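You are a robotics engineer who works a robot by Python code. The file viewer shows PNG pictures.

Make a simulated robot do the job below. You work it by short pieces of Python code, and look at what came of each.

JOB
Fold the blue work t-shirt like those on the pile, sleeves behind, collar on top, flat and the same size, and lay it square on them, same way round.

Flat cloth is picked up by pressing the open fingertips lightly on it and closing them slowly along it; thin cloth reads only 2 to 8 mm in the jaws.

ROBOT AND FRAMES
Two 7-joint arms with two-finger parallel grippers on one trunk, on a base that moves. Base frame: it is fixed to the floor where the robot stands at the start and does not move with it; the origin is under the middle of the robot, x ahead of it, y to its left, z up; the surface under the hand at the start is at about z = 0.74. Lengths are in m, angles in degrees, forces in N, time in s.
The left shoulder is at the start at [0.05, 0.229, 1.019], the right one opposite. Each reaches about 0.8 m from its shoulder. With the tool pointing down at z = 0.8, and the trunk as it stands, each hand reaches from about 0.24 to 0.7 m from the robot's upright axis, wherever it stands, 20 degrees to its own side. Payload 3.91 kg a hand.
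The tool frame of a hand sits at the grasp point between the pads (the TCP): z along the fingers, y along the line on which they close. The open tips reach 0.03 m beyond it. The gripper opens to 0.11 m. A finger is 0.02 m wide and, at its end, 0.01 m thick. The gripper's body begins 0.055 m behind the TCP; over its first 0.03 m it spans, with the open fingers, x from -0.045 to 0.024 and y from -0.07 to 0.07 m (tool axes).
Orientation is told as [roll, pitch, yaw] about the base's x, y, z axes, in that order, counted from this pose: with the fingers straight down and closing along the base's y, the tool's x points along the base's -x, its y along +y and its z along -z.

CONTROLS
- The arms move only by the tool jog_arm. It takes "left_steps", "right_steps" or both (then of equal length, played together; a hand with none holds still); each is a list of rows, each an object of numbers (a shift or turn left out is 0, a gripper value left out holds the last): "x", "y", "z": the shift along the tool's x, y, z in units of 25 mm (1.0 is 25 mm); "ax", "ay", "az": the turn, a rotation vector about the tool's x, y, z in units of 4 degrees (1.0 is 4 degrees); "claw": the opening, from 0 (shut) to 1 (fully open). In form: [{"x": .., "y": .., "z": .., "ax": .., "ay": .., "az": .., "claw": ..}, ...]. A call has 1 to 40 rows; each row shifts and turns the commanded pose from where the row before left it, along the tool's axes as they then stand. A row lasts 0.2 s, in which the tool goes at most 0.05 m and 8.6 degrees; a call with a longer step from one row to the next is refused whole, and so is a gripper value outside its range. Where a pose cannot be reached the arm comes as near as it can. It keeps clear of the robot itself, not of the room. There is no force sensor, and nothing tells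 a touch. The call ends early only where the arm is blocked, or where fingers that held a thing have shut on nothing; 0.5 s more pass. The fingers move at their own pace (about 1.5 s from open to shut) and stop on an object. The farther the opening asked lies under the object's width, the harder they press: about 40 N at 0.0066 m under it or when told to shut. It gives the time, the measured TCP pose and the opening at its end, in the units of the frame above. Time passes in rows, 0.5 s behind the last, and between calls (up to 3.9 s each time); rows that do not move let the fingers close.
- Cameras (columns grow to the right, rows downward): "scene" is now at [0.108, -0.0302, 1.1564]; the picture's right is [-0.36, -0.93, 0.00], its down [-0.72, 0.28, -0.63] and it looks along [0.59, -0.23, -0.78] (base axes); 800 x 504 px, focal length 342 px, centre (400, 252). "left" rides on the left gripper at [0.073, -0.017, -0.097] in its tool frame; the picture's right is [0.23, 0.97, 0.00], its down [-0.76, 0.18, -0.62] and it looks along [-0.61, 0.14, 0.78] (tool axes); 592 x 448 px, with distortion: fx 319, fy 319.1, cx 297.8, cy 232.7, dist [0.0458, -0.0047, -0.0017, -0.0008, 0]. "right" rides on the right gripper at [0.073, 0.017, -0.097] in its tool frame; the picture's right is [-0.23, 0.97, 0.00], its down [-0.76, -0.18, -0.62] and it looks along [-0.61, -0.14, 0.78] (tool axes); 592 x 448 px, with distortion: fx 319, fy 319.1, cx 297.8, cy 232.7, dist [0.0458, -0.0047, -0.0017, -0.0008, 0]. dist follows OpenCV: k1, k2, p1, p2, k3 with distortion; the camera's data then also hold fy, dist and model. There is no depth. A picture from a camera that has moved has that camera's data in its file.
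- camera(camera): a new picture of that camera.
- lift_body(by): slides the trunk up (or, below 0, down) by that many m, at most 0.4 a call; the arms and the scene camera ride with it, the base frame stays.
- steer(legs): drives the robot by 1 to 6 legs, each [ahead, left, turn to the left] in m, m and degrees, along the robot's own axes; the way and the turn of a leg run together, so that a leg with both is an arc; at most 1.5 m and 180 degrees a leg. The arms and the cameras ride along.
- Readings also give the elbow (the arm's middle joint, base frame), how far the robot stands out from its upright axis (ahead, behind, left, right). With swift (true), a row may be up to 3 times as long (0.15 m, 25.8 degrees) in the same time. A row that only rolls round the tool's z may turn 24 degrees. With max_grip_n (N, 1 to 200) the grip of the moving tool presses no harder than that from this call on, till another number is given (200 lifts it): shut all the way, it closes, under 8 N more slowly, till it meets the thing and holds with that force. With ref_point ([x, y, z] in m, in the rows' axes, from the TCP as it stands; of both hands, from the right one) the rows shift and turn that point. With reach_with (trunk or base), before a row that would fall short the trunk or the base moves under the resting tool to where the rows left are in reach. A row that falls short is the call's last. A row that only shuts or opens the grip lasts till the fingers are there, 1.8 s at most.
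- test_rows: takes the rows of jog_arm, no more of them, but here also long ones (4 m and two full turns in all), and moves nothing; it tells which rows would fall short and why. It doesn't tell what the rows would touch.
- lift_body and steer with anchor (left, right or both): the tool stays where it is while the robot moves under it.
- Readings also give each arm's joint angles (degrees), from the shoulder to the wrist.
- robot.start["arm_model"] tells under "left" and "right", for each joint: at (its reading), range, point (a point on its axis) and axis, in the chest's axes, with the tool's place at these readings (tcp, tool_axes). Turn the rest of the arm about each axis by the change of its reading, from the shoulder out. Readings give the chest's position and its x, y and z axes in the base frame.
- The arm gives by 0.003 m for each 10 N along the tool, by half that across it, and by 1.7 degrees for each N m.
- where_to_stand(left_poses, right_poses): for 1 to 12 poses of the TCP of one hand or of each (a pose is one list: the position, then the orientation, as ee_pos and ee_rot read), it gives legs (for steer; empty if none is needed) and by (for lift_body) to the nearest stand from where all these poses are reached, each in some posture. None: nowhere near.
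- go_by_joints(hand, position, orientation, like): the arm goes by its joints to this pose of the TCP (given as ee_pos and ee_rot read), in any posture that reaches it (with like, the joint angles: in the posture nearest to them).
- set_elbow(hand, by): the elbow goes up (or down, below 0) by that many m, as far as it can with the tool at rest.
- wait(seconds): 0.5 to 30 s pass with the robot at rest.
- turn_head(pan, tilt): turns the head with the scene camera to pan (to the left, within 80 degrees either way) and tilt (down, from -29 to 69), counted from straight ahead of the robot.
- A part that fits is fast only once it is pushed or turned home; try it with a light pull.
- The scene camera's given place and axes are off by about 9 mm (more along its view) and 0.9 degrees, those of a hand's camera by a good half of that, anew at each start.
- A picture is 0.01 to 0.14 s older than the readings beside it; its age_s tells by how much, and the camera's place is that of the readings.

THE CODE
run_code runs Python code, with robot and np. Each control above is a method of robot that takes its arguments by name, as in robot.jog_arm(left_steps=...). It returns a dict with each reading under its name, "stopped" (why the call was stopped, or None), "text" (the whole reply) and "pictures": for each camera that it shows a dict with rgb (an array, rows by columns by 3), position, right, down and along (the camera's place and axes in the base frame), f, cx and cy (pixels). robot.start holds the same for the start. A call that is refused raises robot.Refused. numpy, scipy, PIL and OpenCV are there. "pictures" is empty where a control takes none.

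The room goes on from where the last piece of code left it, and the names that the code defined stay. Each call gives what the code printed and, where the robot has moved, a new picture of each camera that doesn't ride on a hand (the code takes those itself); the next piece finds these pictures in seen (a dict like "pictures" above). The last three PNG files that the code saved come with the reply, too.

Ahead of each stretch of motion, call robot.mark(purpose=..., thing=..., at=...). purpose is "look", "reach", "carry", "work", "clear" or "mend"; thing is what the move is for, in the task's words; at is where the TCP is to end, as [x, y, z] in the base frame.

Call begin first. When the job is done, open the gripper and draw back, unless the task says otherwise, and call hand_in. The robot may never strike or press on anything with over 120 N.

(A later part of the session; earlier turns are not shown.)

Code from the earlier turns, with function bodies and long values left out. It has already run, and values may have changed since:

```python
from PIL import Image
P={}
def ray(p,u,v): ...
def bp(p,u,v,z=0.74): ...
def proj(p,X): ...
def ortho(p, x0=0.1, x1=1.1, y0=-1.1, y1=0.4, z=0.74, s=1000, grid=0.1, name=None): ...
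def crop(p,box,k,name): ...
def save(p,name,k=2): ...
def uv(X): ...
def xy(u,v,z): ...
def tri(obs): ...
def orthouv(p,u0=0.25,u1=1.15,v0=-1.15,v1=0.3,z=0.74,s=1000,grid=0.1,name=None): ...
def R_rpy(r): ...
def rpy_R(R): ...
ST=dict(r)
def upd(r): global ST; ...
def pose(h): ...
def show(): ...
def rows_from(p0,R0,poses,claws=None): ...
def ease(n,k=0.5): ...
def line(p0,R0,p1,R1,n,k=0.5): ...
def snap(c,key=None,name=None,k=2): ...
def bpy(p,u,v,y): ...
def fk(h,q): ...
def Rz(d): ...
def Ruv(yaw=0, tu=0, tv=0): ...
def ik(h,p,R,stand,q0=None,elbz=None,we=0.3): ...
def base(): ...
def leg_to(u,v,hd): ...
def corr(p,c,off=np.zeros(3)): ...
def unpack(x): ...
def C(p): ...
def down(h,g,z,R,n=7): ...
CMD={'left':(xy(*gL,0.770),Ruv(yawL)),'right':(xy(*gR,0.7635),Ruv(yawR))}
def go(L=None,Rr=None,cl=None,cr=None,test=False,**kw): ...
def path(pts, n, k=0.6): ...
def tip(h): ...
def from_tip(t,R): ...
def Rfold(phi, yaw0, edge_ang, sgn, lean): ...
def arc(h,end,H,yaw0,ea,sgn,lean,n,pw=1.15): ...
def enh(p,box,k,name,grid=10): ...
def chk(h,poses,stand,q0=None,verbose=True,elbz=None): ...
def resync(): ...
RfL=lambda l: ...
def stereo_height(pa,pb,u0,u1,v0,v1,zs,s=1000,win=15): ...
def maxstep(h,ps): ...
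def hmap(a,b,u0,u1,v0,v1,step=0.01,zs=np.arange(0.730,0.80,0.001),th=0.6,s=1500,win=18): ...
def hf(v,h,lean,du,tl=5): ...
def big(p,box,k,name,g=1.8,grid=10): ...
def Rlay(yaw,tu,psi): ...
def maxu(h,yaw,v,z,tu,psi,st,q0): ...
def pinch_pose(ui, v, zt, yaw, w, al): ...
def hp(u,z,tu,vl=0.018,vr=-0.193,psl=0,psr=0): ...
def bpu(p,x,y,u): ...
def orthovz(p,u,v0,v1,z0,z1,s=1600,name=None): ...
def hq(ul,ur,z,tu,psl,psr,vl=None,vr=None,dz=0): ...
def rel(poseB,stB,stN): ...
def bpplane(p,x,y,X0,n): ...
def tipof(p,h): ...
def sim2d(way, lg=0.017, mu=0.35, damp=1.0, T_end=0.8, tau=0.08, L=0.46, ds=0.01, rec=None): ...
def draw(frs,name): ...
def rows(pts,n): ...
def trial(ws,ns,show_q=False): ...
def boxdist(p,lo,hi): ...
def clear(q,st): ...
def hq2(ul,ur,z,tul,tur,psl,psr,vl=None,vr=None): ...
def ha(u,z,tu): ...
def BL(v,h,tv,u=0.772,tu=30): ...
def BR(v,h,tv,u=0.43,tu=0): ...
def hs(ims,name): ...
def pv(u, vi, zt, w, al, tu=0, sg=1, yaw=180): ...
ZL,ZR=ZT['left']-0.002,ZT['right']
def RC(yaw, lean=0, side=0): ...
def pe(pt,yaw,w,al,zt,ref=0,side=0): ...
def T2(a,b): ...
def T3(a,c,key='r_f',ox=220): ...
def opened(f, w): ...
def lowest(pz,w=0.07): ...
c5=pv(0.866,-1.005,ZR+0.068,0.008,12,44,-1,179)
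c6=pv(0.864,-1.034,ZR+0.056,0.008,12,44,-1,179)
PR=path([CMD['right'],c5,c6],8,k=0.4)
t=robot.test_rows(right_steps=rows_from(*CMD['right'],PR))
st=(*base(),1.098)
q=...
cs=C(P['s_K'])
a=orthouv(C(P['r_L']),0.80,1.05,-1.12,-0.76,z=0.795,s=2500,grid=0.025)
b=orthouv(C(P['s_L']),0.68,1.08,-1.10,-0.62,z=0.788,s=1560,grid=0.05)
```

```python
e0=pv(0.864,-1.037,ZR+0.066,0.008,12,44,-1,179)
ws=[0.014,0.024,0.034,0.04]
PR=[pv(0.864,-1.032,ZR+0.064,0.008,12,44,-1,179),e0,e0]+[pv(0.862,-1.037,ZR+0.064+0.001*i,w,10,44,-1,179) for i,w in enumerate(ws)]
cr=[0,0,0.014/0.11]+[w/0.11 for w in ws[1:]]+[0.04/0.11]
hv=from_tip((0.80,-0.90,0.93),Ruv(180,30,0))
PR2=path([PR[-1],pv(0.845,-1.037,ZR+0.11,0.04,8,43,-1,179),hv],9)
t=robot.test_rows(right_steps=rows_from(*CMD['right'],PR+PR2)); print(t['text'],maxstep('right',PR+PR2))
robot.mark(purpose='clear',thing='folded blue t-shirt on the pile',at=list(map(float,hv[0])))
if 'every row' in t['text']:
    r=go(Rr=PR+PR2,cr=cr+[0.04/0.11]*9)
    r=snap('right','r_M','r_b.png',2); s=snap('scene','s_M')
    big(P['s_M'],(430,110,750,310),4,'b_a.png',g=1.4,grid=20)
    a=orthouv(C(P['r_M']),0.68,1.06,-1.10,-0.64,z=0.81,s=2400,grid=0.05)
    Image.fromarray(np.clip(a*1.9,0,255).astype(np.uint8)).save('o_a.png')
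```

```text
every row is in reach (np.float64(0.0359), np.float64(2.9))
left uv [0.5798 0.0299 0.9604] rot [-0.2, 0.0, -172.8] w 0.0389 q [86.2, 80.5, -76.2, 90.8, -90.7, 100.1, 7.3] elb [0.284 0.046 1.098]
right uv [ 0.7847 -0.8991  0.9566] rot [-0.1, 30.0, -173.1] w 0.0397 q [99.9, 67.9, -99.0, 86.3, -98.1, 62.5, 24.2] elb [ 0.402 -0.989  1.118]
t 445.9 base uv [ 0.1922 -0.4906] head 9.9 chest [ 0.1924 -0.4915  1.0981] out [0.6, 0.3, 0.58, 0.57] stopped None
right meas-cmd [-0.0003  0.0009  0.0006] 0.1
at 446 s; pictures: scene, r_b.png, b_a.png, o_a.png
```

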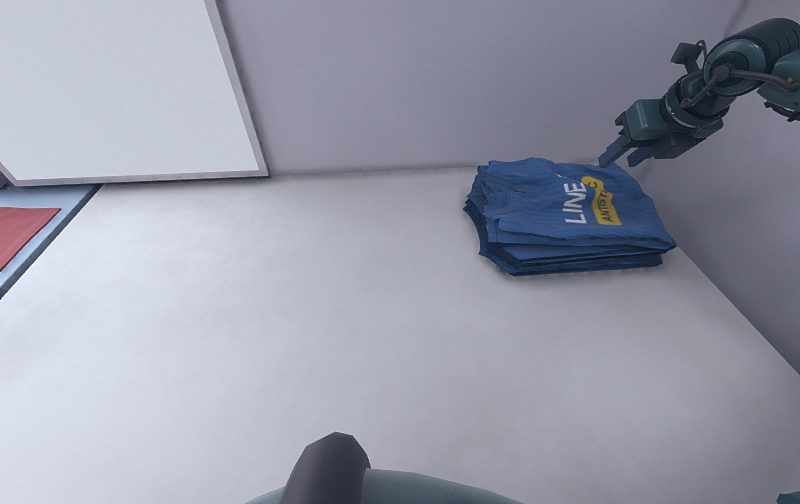

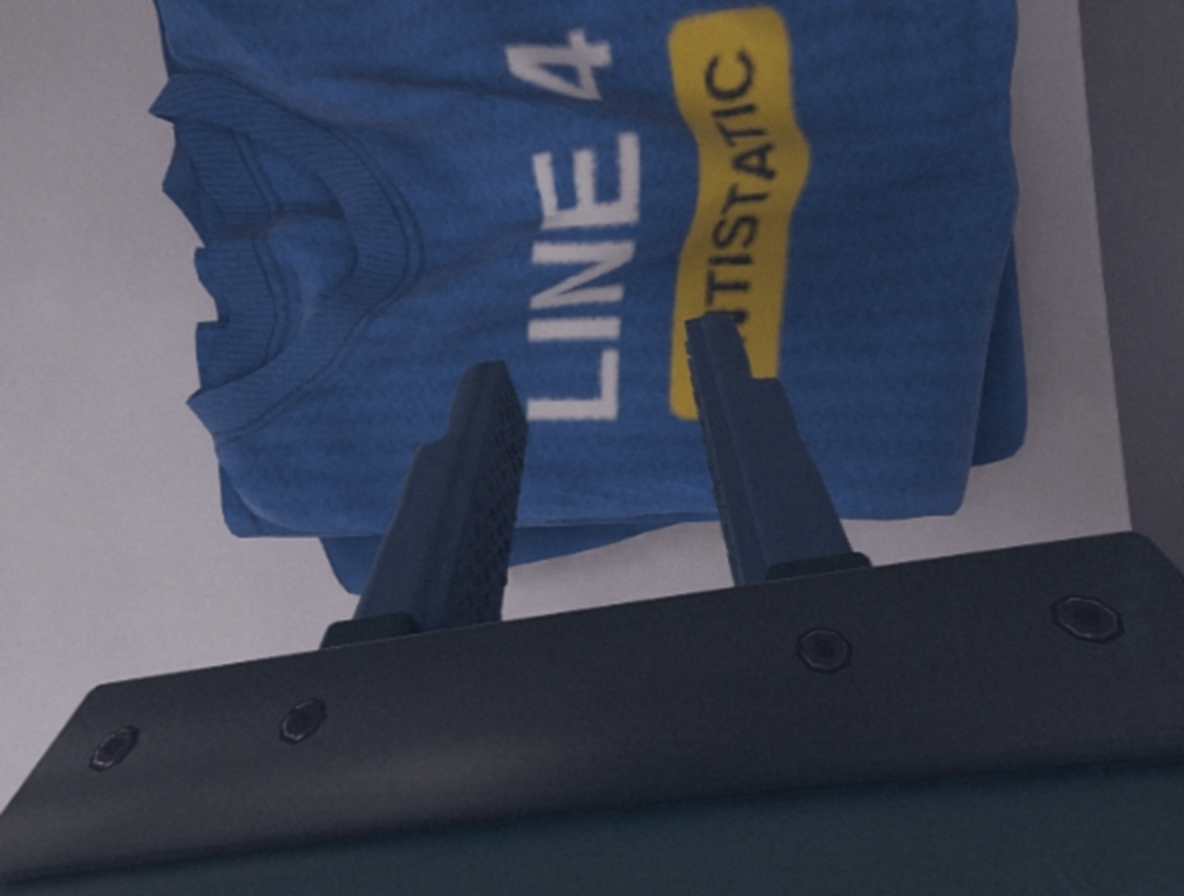

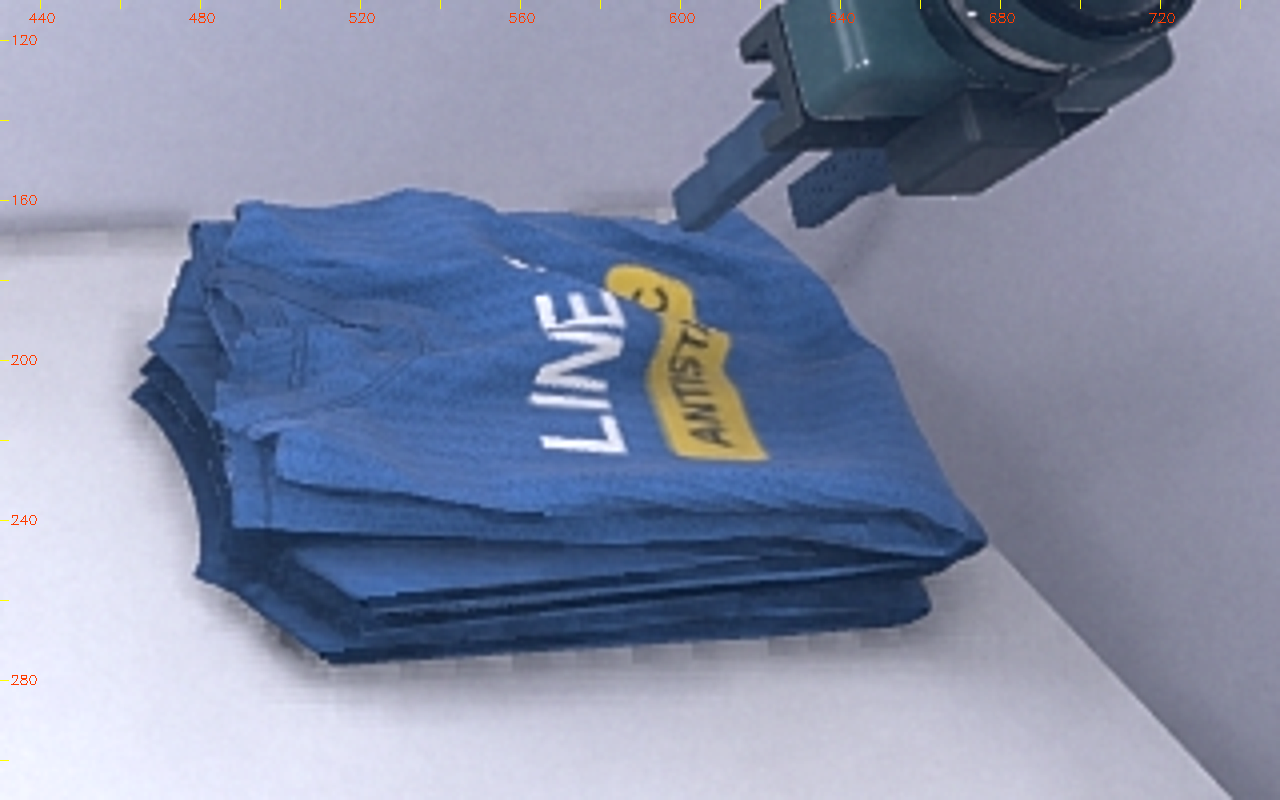

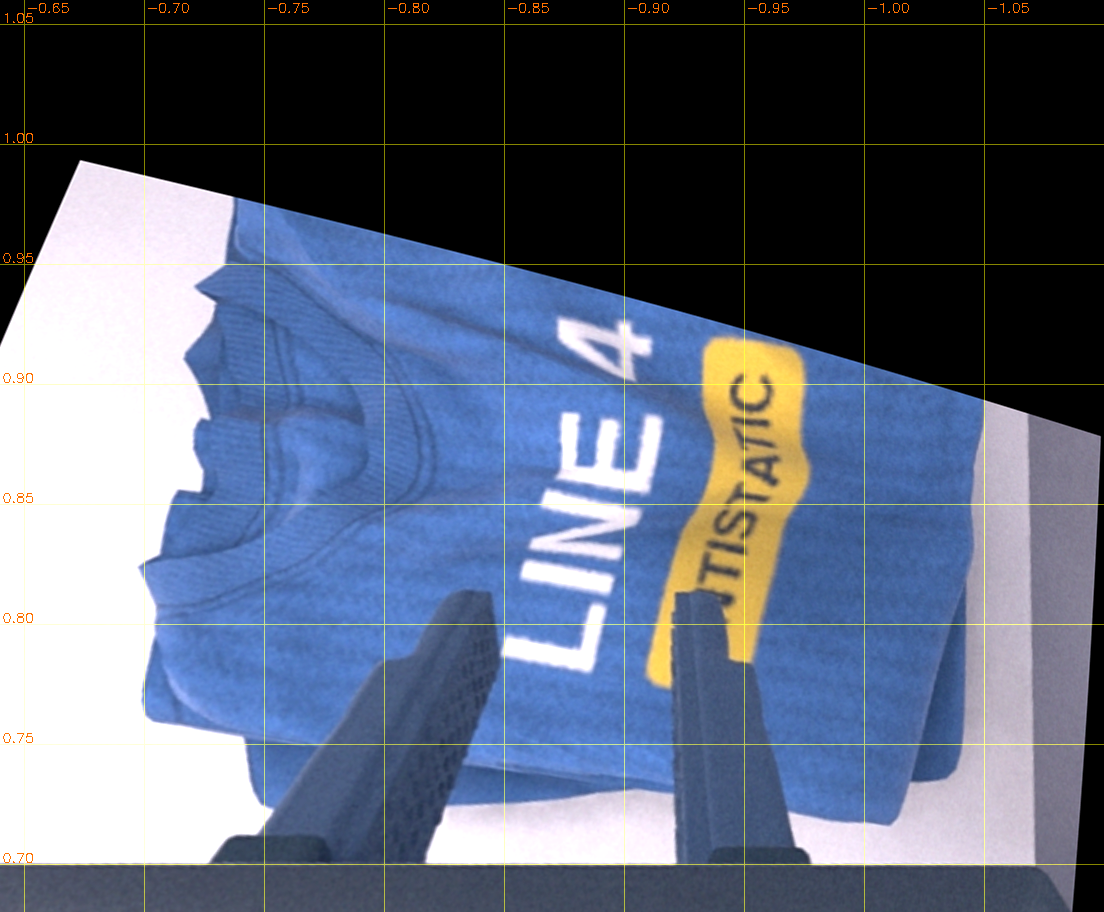

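```python
ptE=(0.780,-0.757); ywE=262
hv=pe(ptE,ywE,0.052,28,0.825,1)
PR=path([CMD['right'],hv],14)
t=robot.test_rows(right_steps=rows_from(*CMD['right'],PR)); print(t['text'],maxstep('right',PR),lowest(pe(ptE,ywE,0.052,28,0.783,1)))
st=(*base(),1.098); q=np.array(ST['right_joint angles'],float)
for pz in PR[1::4]+[pe(ptE,ywE,0.052,28,0.783,1),pe((0.745,-0.77),270,0.008,40,0.787,1)]:
    q,e,ea,el=ik('right',*pz,st,q0=q); print('  R',q.round(0),round(e,4),el.round(3),clear(q,st))
robot.mark(purpose='reach',thing='near edge of the folded blue t-shirt at the collar end',at=list(map(float,pe(ptE,ywE,0.052,28,0.785,1)[0])))
if 'every row' in t['text']:
    r=go(Rr=PR,cr=0.052/0.11)
    r=snap('right','r_N','r_b.png',2); s=snap('scene','s_N')
    a=orthouv(C(P['r_N']),0.68,0.90,-0.90,-0.66,z=0.80,s=3500,grid=0.025)
    Image.fromarray(np.clip(a*1.9,0,255).astype(np.uint8)).save('o_a.png')
```

```text
every row is in reach (np.float64(0.0169), np.float64(7.9)) [ 0.65  -0.784  0.841]
  R [  99.   67. -100.   88.  -99.   62.   20.] 0.0 [ 0.404 -0.988  1.117] (np.float64(0.156), np.float64(0.189))
  R [  99.   65. -103.   95. -105.   62.    5.] 0.0 [ 0.416 -0.981  1.116] (np.float64(0.157), np.float64(0.195))
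  R [  98.   60. -108.  101. -112.   62.  -11.] 0.0 [ 0.438 -0.966  1.115] (np.float64(0.16), np.float64(0.207))
  R [  97.   55. -111.  104. -117.   62.  -21.] 0.0 [ 0.457 -0.951  1.115] (np.float64(0.162), np.float64(0.218))
  R [  92.   54. -113.  102. -121.   58.  -18.] 0.0 [ 0.464 -0.946  1.099] (np.float64(0.159), np.float64(0.218))
  R [  88.   64. -113.  112. -144.   49.  -13.] 0.0 [ 0.421 -0.978  1.084] (np.float64(0.149), np.float64(0.189))
left uv [0.5797 0.0299 0.9604] rot [-0.2, 0.1, -172.7] w 0.0389 q [86.2, 80.5, -76.2, 90.8, -90.7, 100.0, 7.3] elb [0.284 0.046 1.098]
right uv [ 0.7433 -0.7511  0.8678] rot [28.0, -0.1, -90.9] w 0.0516 q [96.0, 55.6, -109.2, 104.2, -117.1, 63.0, -21.2] elb [ 0.457 -0.952  1.111]
t 449.2 base uv [ 0.1922 -0.4906] head 9.9 chest [ 0.1923 -0.4916  1.0983] out [0.58, 0.3, 0.58, 0.54] stopped None
right meas-cmd [-0.      0.0008  0.0003] 0.1
at 449 s; pictures: scene, r_b.png, o_a.png
```

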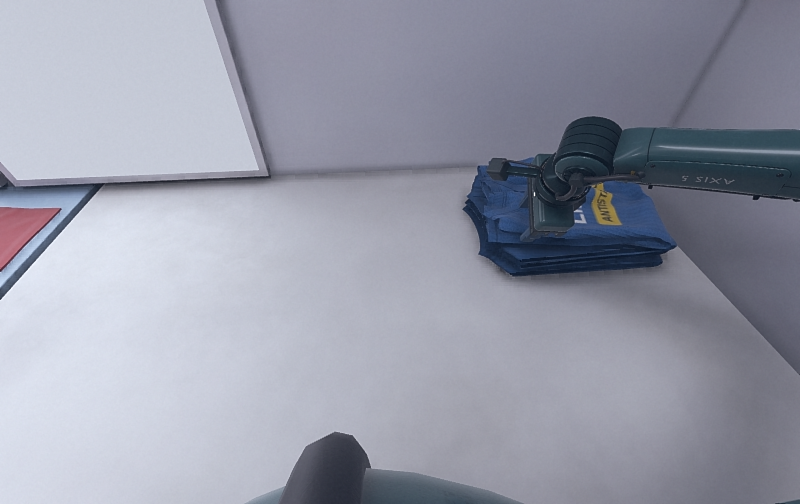

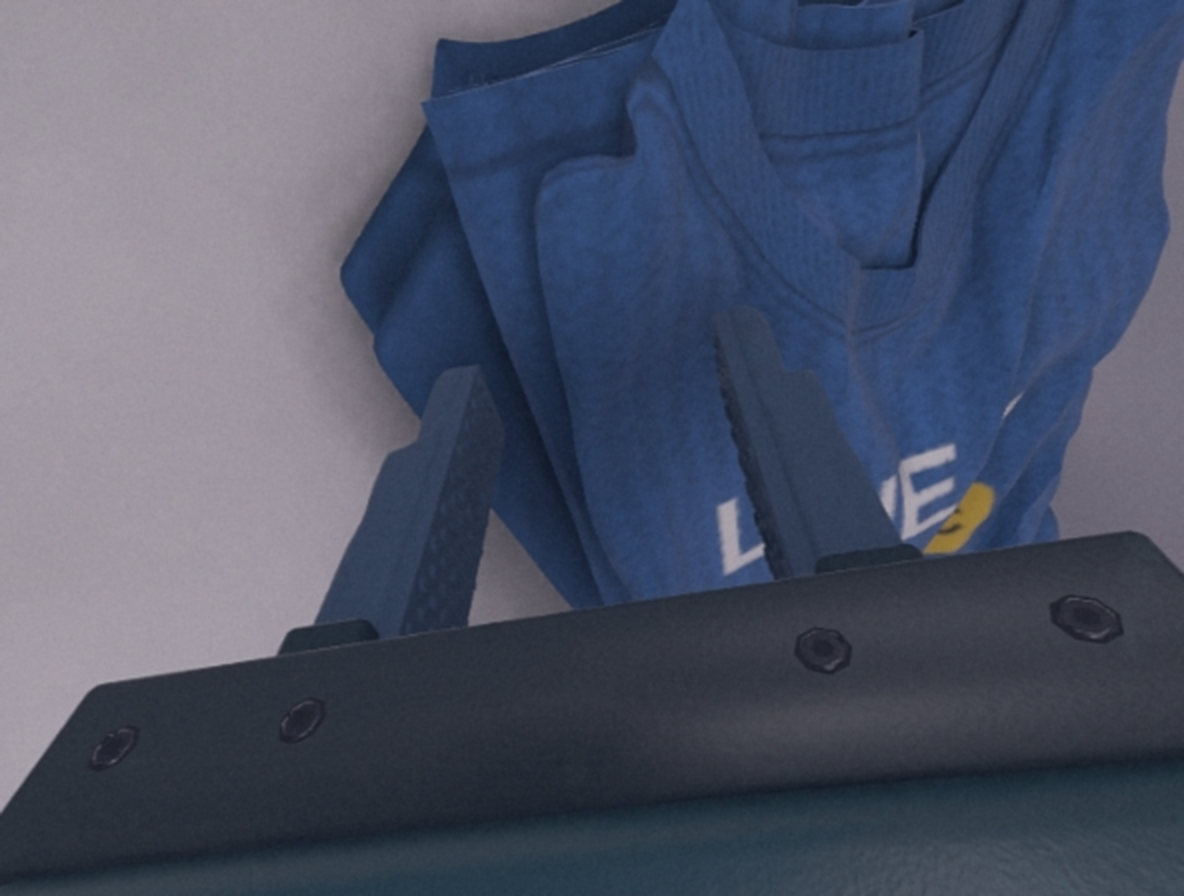

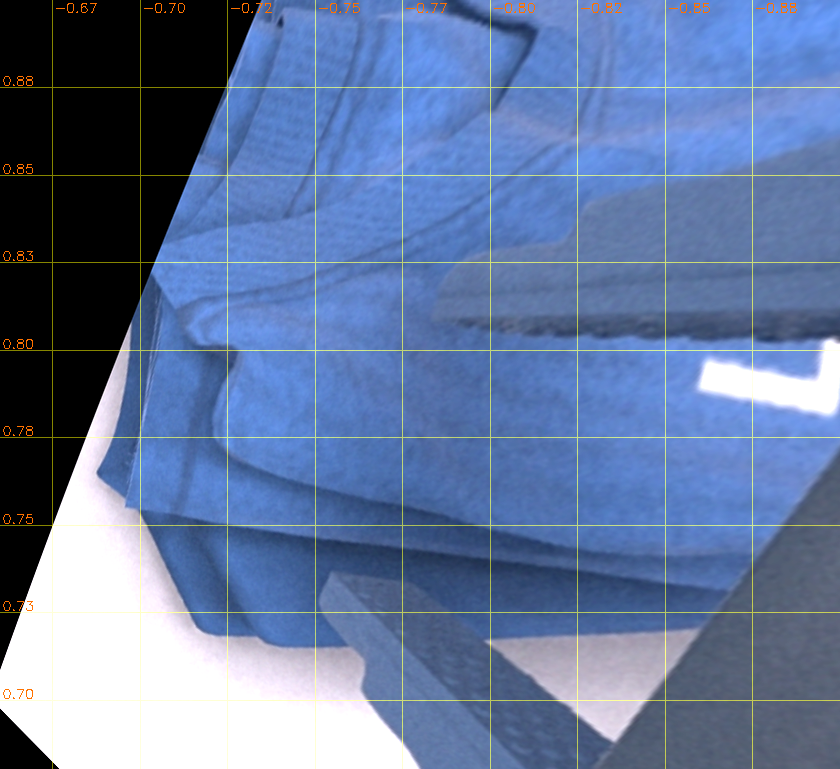

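```python
ptE=(0.782,-0.757)
G=pe(ptE,ywE,0.052,26,0.784,1)
r=go(Rr=line(*CMD['right'],*G,5))
r=snap('right','r_O','r_b.png',2)
```

```text
left uv [0.5787 0.03   0.9607] rot [-0.2, 0.1, -172.8] w 0.0389 q [86.1, 80.5, -76.2, 90.8, -90.7, 100.0, 7.3] elb [0.284 0.046 1.098]
right uv [ 0.7451 -0.7504  0.8309] rot [26.1, -0.1, -91.0] w 0.0513 q [91.5, 53.6, -109.8, 100.5, -118.3, 59.8, -21.0] elb [ 0.466 -0.945  1.097]
t 450.5 base uv [ 0.1922 -0.4906] head 9.9 chest [ 0.1914 -0.4913  1.0982] out [0.59, 0.3, 0.58, 0.54] stopped None
right meas-cmd [-0.0007  0.0015  0.005 ] 0.1
at 451 s; pictures: scene, r_b.png
```

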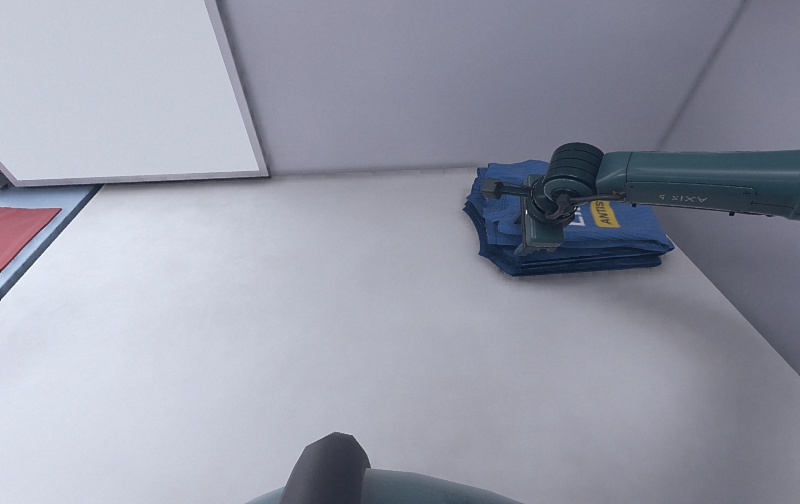

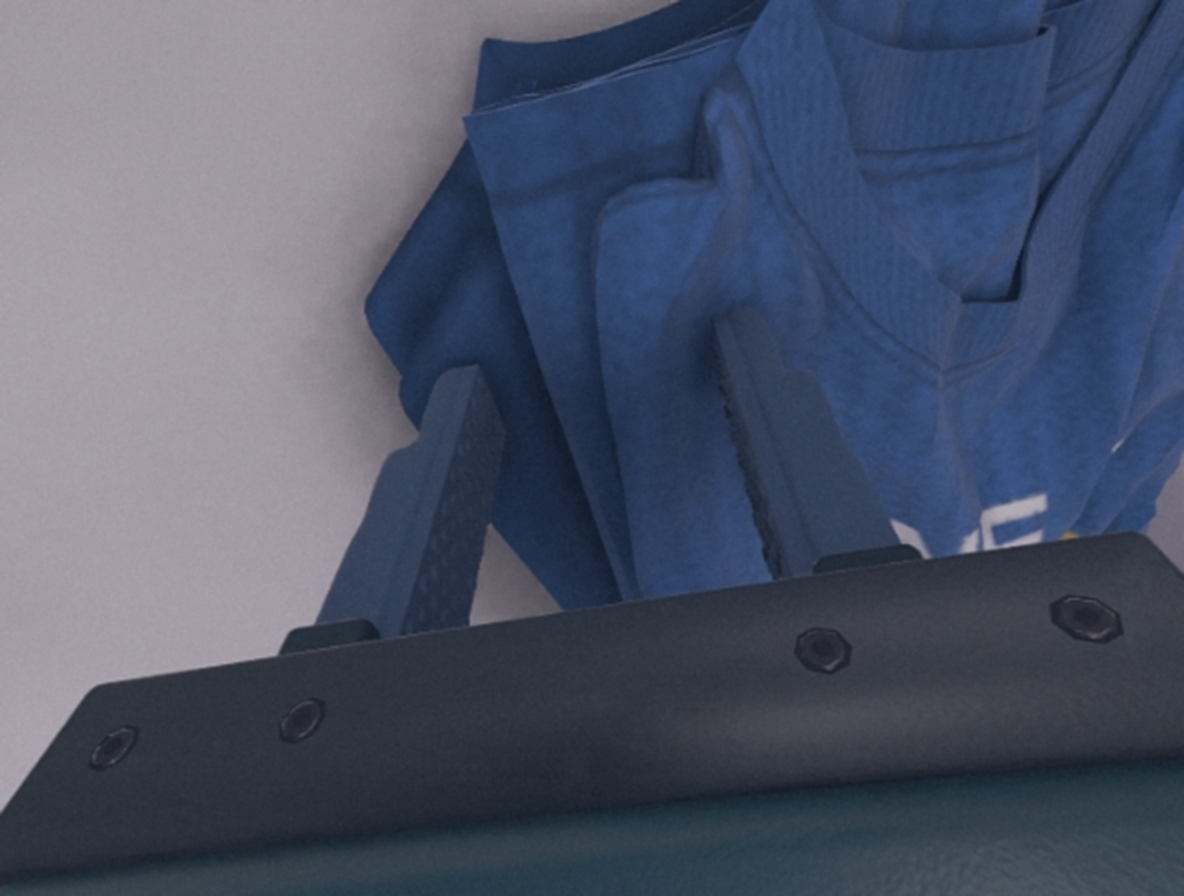

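```python
show()
```

```text
left uv [0.5787 0.03   0.9607] rot [-0.2, 0.1, -172.8] w 0.0389 q [86.1, 80.5, -76.2, 90.8, -90.7, 100.0, 7.3] elb [0.284 0.046 1.098]
right uv [ 0.7451 -0.7504  0.8309] rot [26.1, -0.1, -91.0] w 0.0513 q [91.5, 53.6, -109.8, 100.5, -118.3, 59.8, -21.0] elb [ 0.466 -0.945  1.097]
t 450.5 base uv [ 0.1922 -0.4906] head 9.9 chest [ 0.1914 -0.4913  1.0982] out [0.59, 0.3, 0.58, 0.54] stopped None
at 451 s; pictures: none, as the robot has not moved
```

```python
a=snap('scene','s_n0'); b=snap('right','r_n0','r.png',2)
orthouv(C(a),0.6,1.15,-1.15,-0.55,z=0.81,s=1600,grid=0.05,name='o.png')
save(a,'s.png',2)
```

```text
at 451 s; pictures: r.png, o.png, s.png
```

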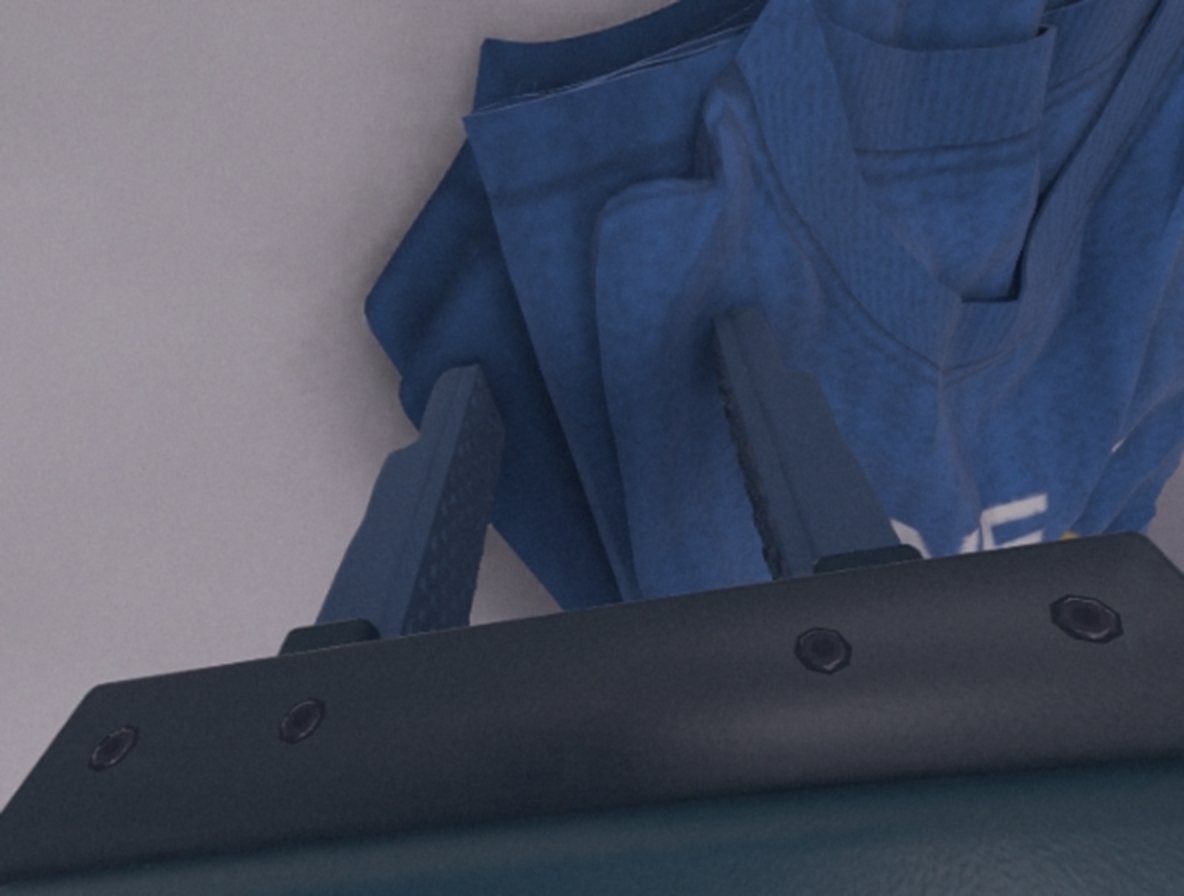

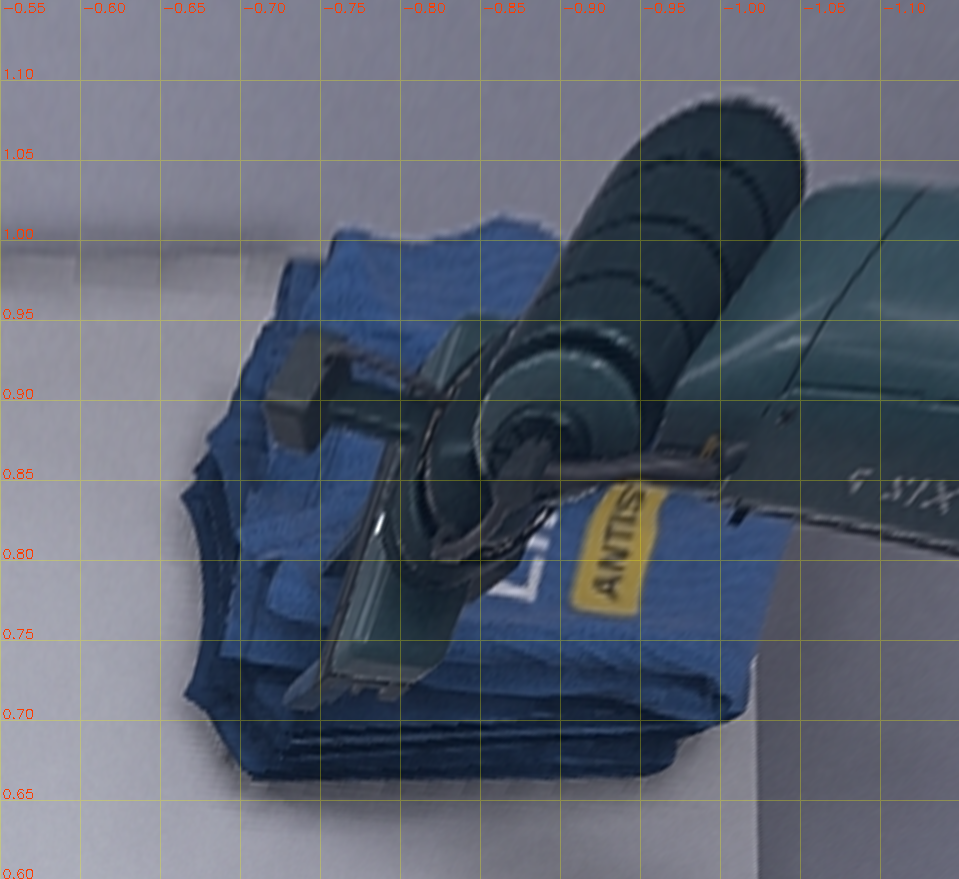

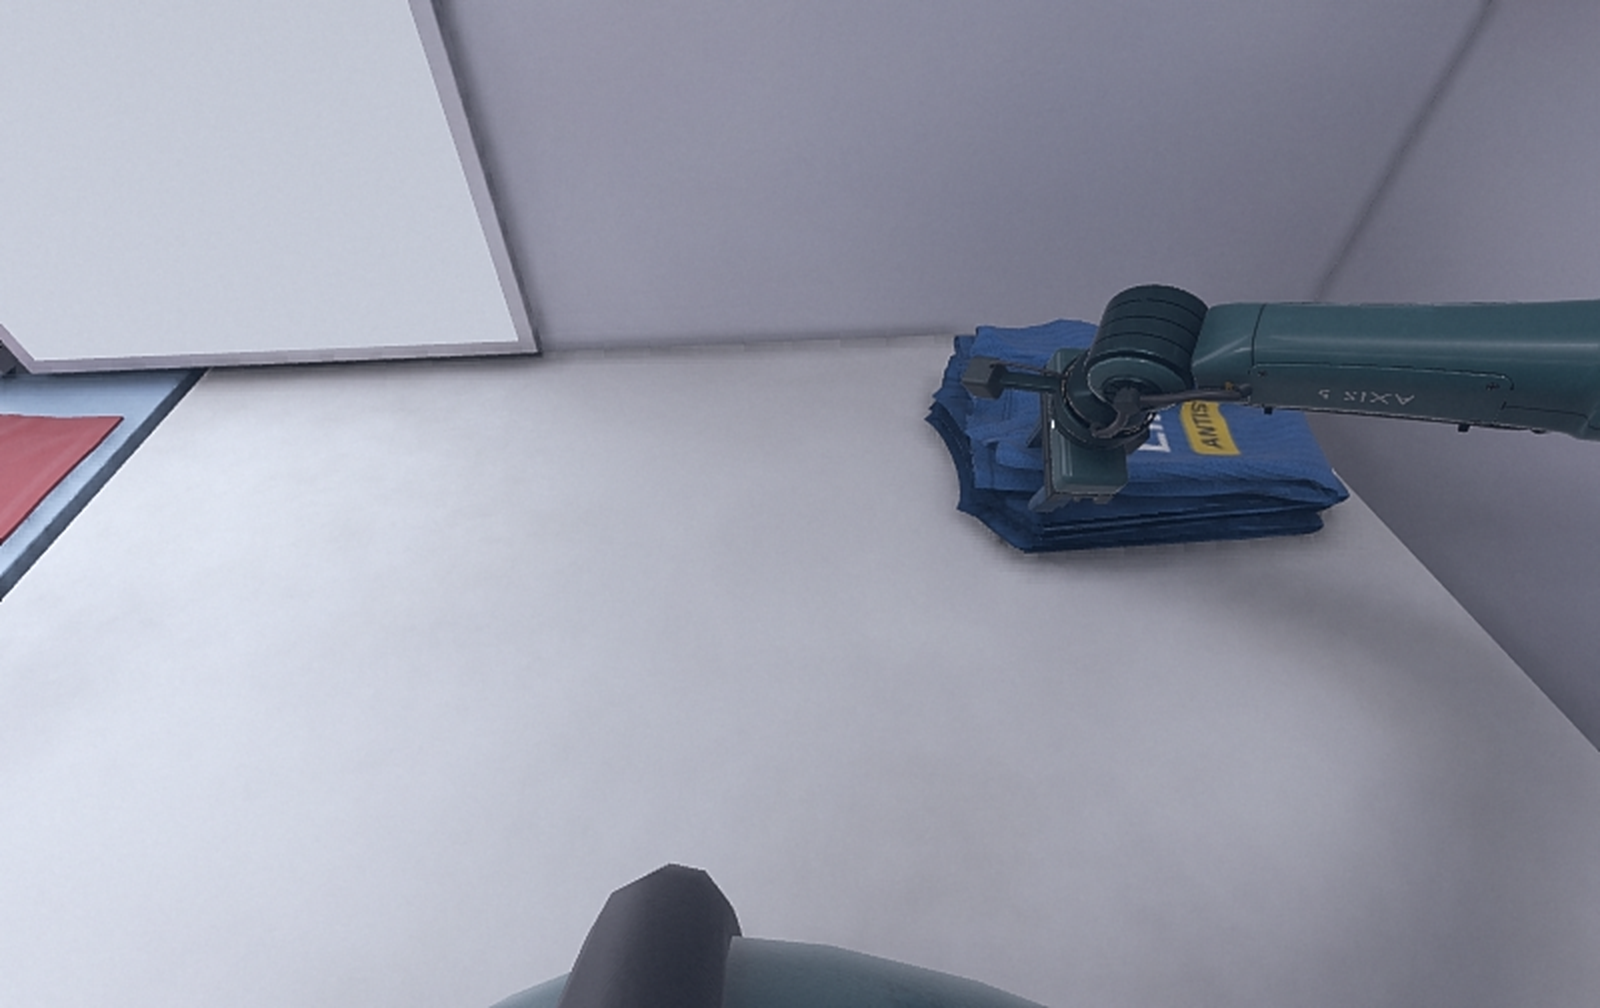

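```python
robot.mark(purpose='reach',thing='near edge of the folded blue t-shirt',at=[float(x) for x in pe(ptE,ywE,0,26,0.790,1)[0]])
ws=[0.052,0.045,0.038,0.031,0.024,0.017,0.010,0.004,0.002,0.002]
zts=np.linspace(0.7875,0.790,len(ws))
PR=[pe(ptE,ywE,w,26,z,1) for w,z in zip(ws,zts)]
cr=[0.052/0.11]+[w/0.11 for w in ws[:-3]]+[0,0]
print(len(PR),len(cr))
r=go(None,PR,None,cr)
b=snap('right','r_n1','r.png',2)
```

```text
10 10
left uv [0.5784 0.0302 0.9605] rot [-0.2, 0.1, -172.8] w 0.0389 q [85.7, 80.6, -76.4, 91.0, -90.8, 99.4, 7.3] elb [0.282 0.046 1.102]
right uv [ 0.7694 -0.7529  0.8286] rot [26.6, 0.2, -90.8] w 0.0041 q [90.5, 50.8, -109.8, 94.1, -116.6, 57.1, -24.1] elb [ 0.477 -0.934  1.097]
t 453.4 base uv [ 0.1922 -0.4906] head 9.9 chest [ 0.191  -0.4909  1.1021] out [0.59, 0.3, 0.58, 0.53] stopped None
right meas-cmd [0.0013 0.0022 0.0077] 0.7
at 454 s; pictures: scene, r.png
```

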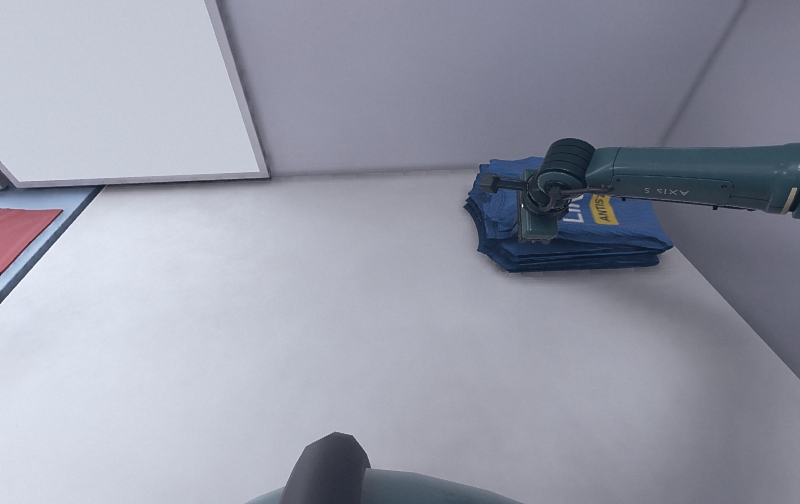

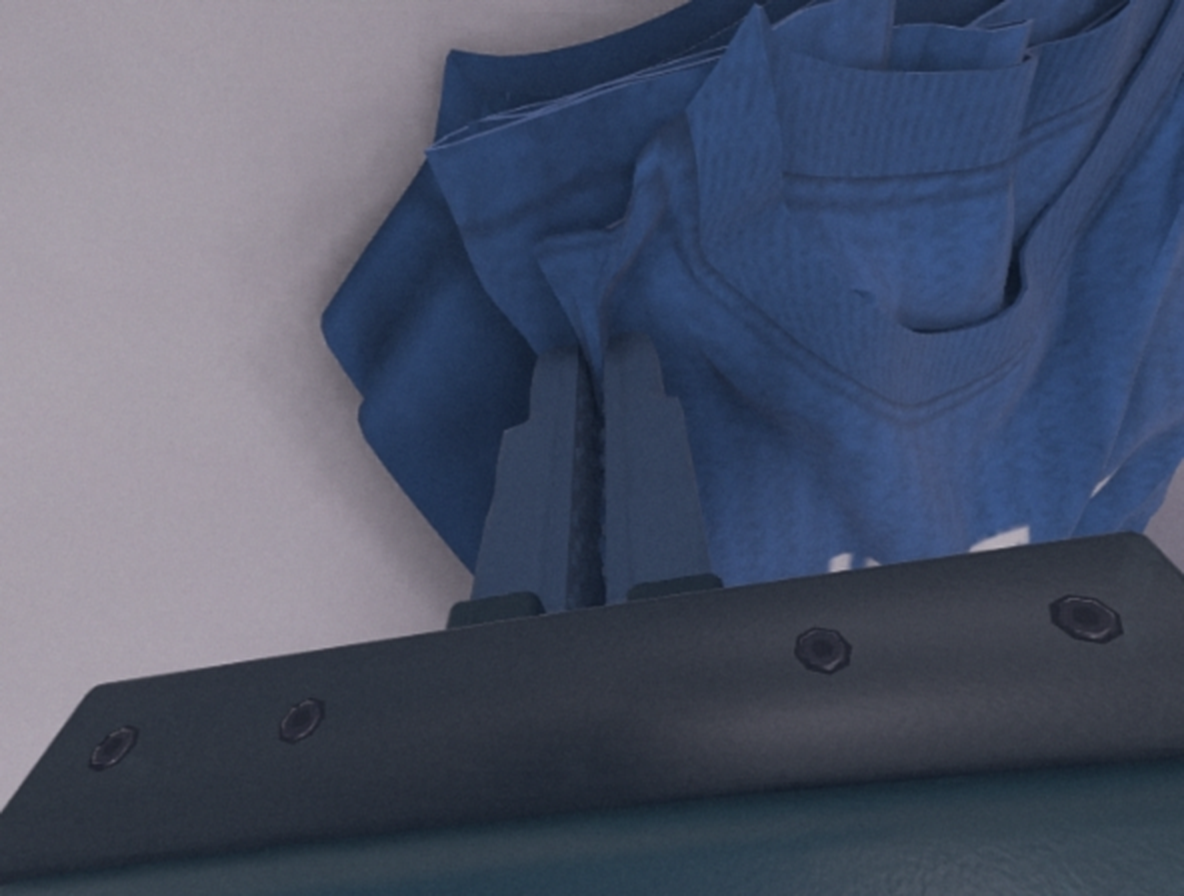

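```python
f1=pe((0.778,-0.757),263,0.0,27,0.799,1)
f2=pe((0.760,-0.764),267,0.0,33,0.801,1)
robot.mark(purpose='work',thing='near edge of the folded blue t-shirt',at=[float(x) for x in f2[0]])
PR=path([CMD['right'],f1,f2],7)
print(robot.test_rows(right_steps=rows_from(*CMD['right'],PR))['text'][:200])
r=go(None,PR,None,None)
b=snap('right','r_n2','r.png',2)
a=snap('scene','s_n2')
orthouv(C(a),0.6,1.15,-1.15,-0.55,z=0.81,s=1600,grid=0.05,name='o.png')
```

```text
every row is in reach
left uv [0.5793 0.0297 0.9604] rot [-0.2, 0.1, -172.8] w 0.0389 q [85.8, 80.6, -76.4, 90.9, -90.8, 99.4, 7.3] elb [0.282 0.046 1.102]
right uv [ 0.7435 -0.7618  0.8313] rot [33.1, -0.1, -86.0] w 0.0038 q [90.0, 58.3, -110.8, 105.0, -128.7, 53.8, -20.2] elb [ 0.446 -0.961  1.095]
t 455.6 base uv [ 0.1922 -0.4906] head 9.9 chest [ 0.192  -0.4914  1.1022] out [0.57, 0.3, 0.58, 0.55] stopped None
right meas-cmd [-0.0002  0.0014  0.0008] 0.1
at 456 s; pictures: scene, r.png, o.png
```

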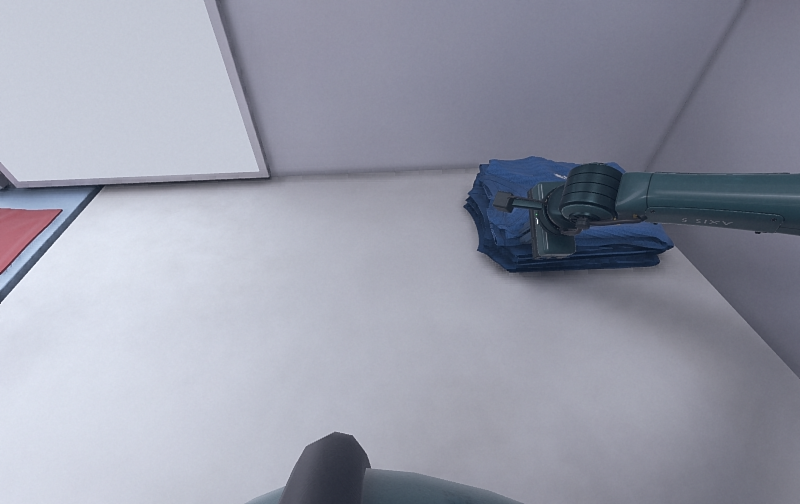

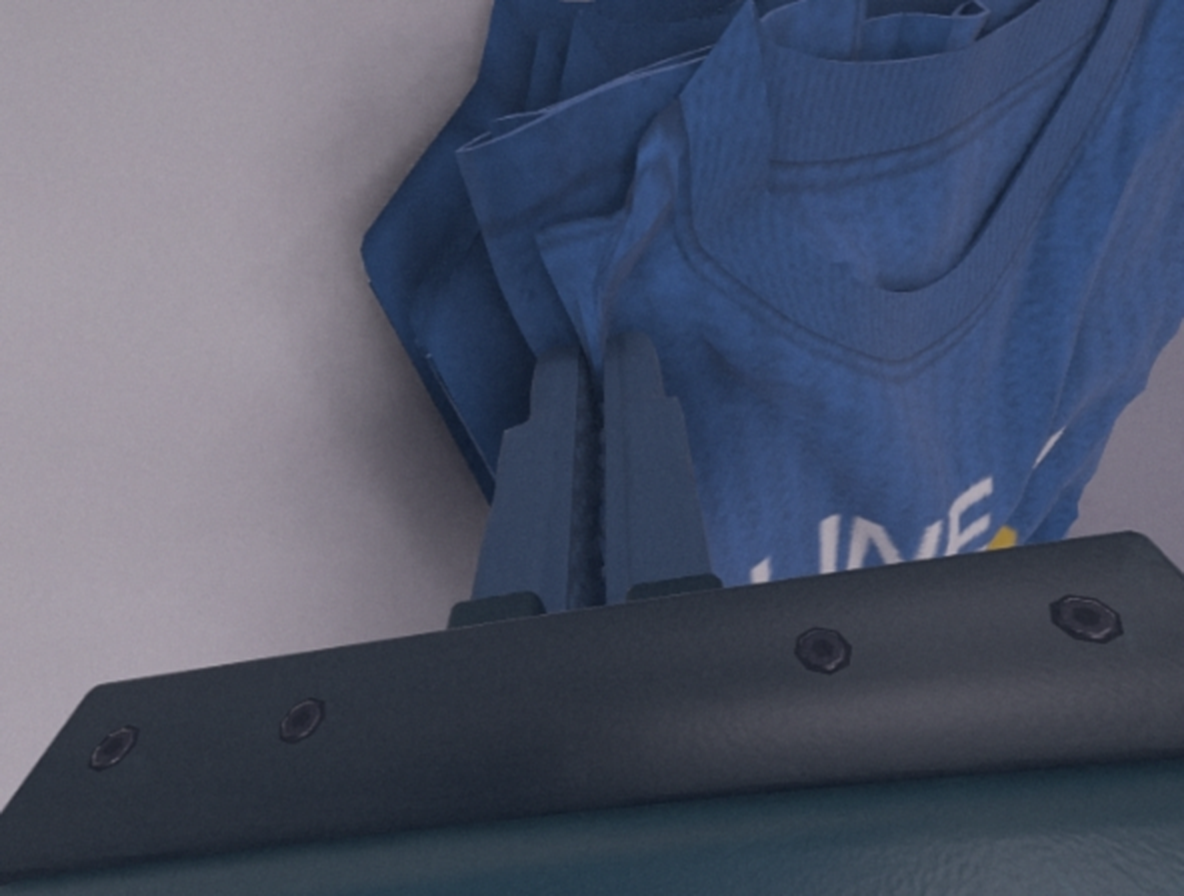

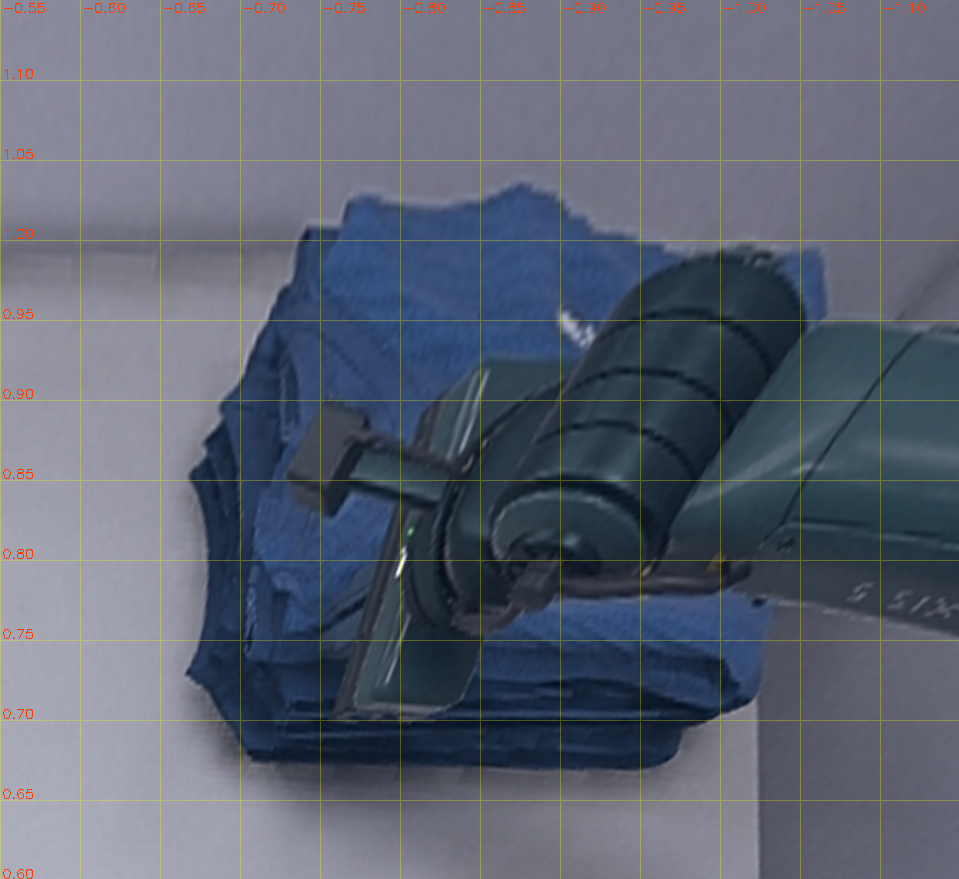

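```python
f3=pe((0.738,-0.772),270,0.0,40,0.798,1)
robot.mark(purpose='work',thing='near edge of the folded blue t-shirt',at=[float(x) for x in f3[0]])
PR=line(*CMD['right'],*f3,6)
print(robot.test_rows(right_steps=rows_from(*CMD['right'],PR))['text'][:200], lowest(f3))
r=go(None,PR,None,None)
b=snap('right','r_n3','r.png',2)
a=snap('scene','s_n3')
orthouv(C(a),0.6,1.15,-1.15,-0.55,z=0.81,s=1600,grid=0.05,name='o.png')
big(a,(450,140,700,290),5,'s.png',g=1.6)
```

```text
every row is in reach [ 0.63  -0.817  0.823]
left uv [0.5793 0.0298 0.9603] rot [-0.2, 0.1, -172.7] w 0.0389 q [85.8, 80.6, -76.4, 90.9, -90.8, 99.4, 7.3] elb [0.282 0.046 1.102]
right uv [ 0.7194 -0.7703  0.8274] rot [40.3, 0.0, -82.8] w 0.0038 q [86.6, 65.1, -111.1, 113.1, -143.8, 50.2, -14.0] elb [ 0.415 -0.982  1.086]
t 457.7 base uv [ 0.1922 -0.4906] head 9.9 chest [ 0.192  -0.4914  1.1023] out [0.54, 0.3, 0.58, 0.57] stopped None
right meas-cmd [0.0007 0.0017 0.0013] 0.4
at 458 s; pictures: scene, r.png, o.png, s.png
```

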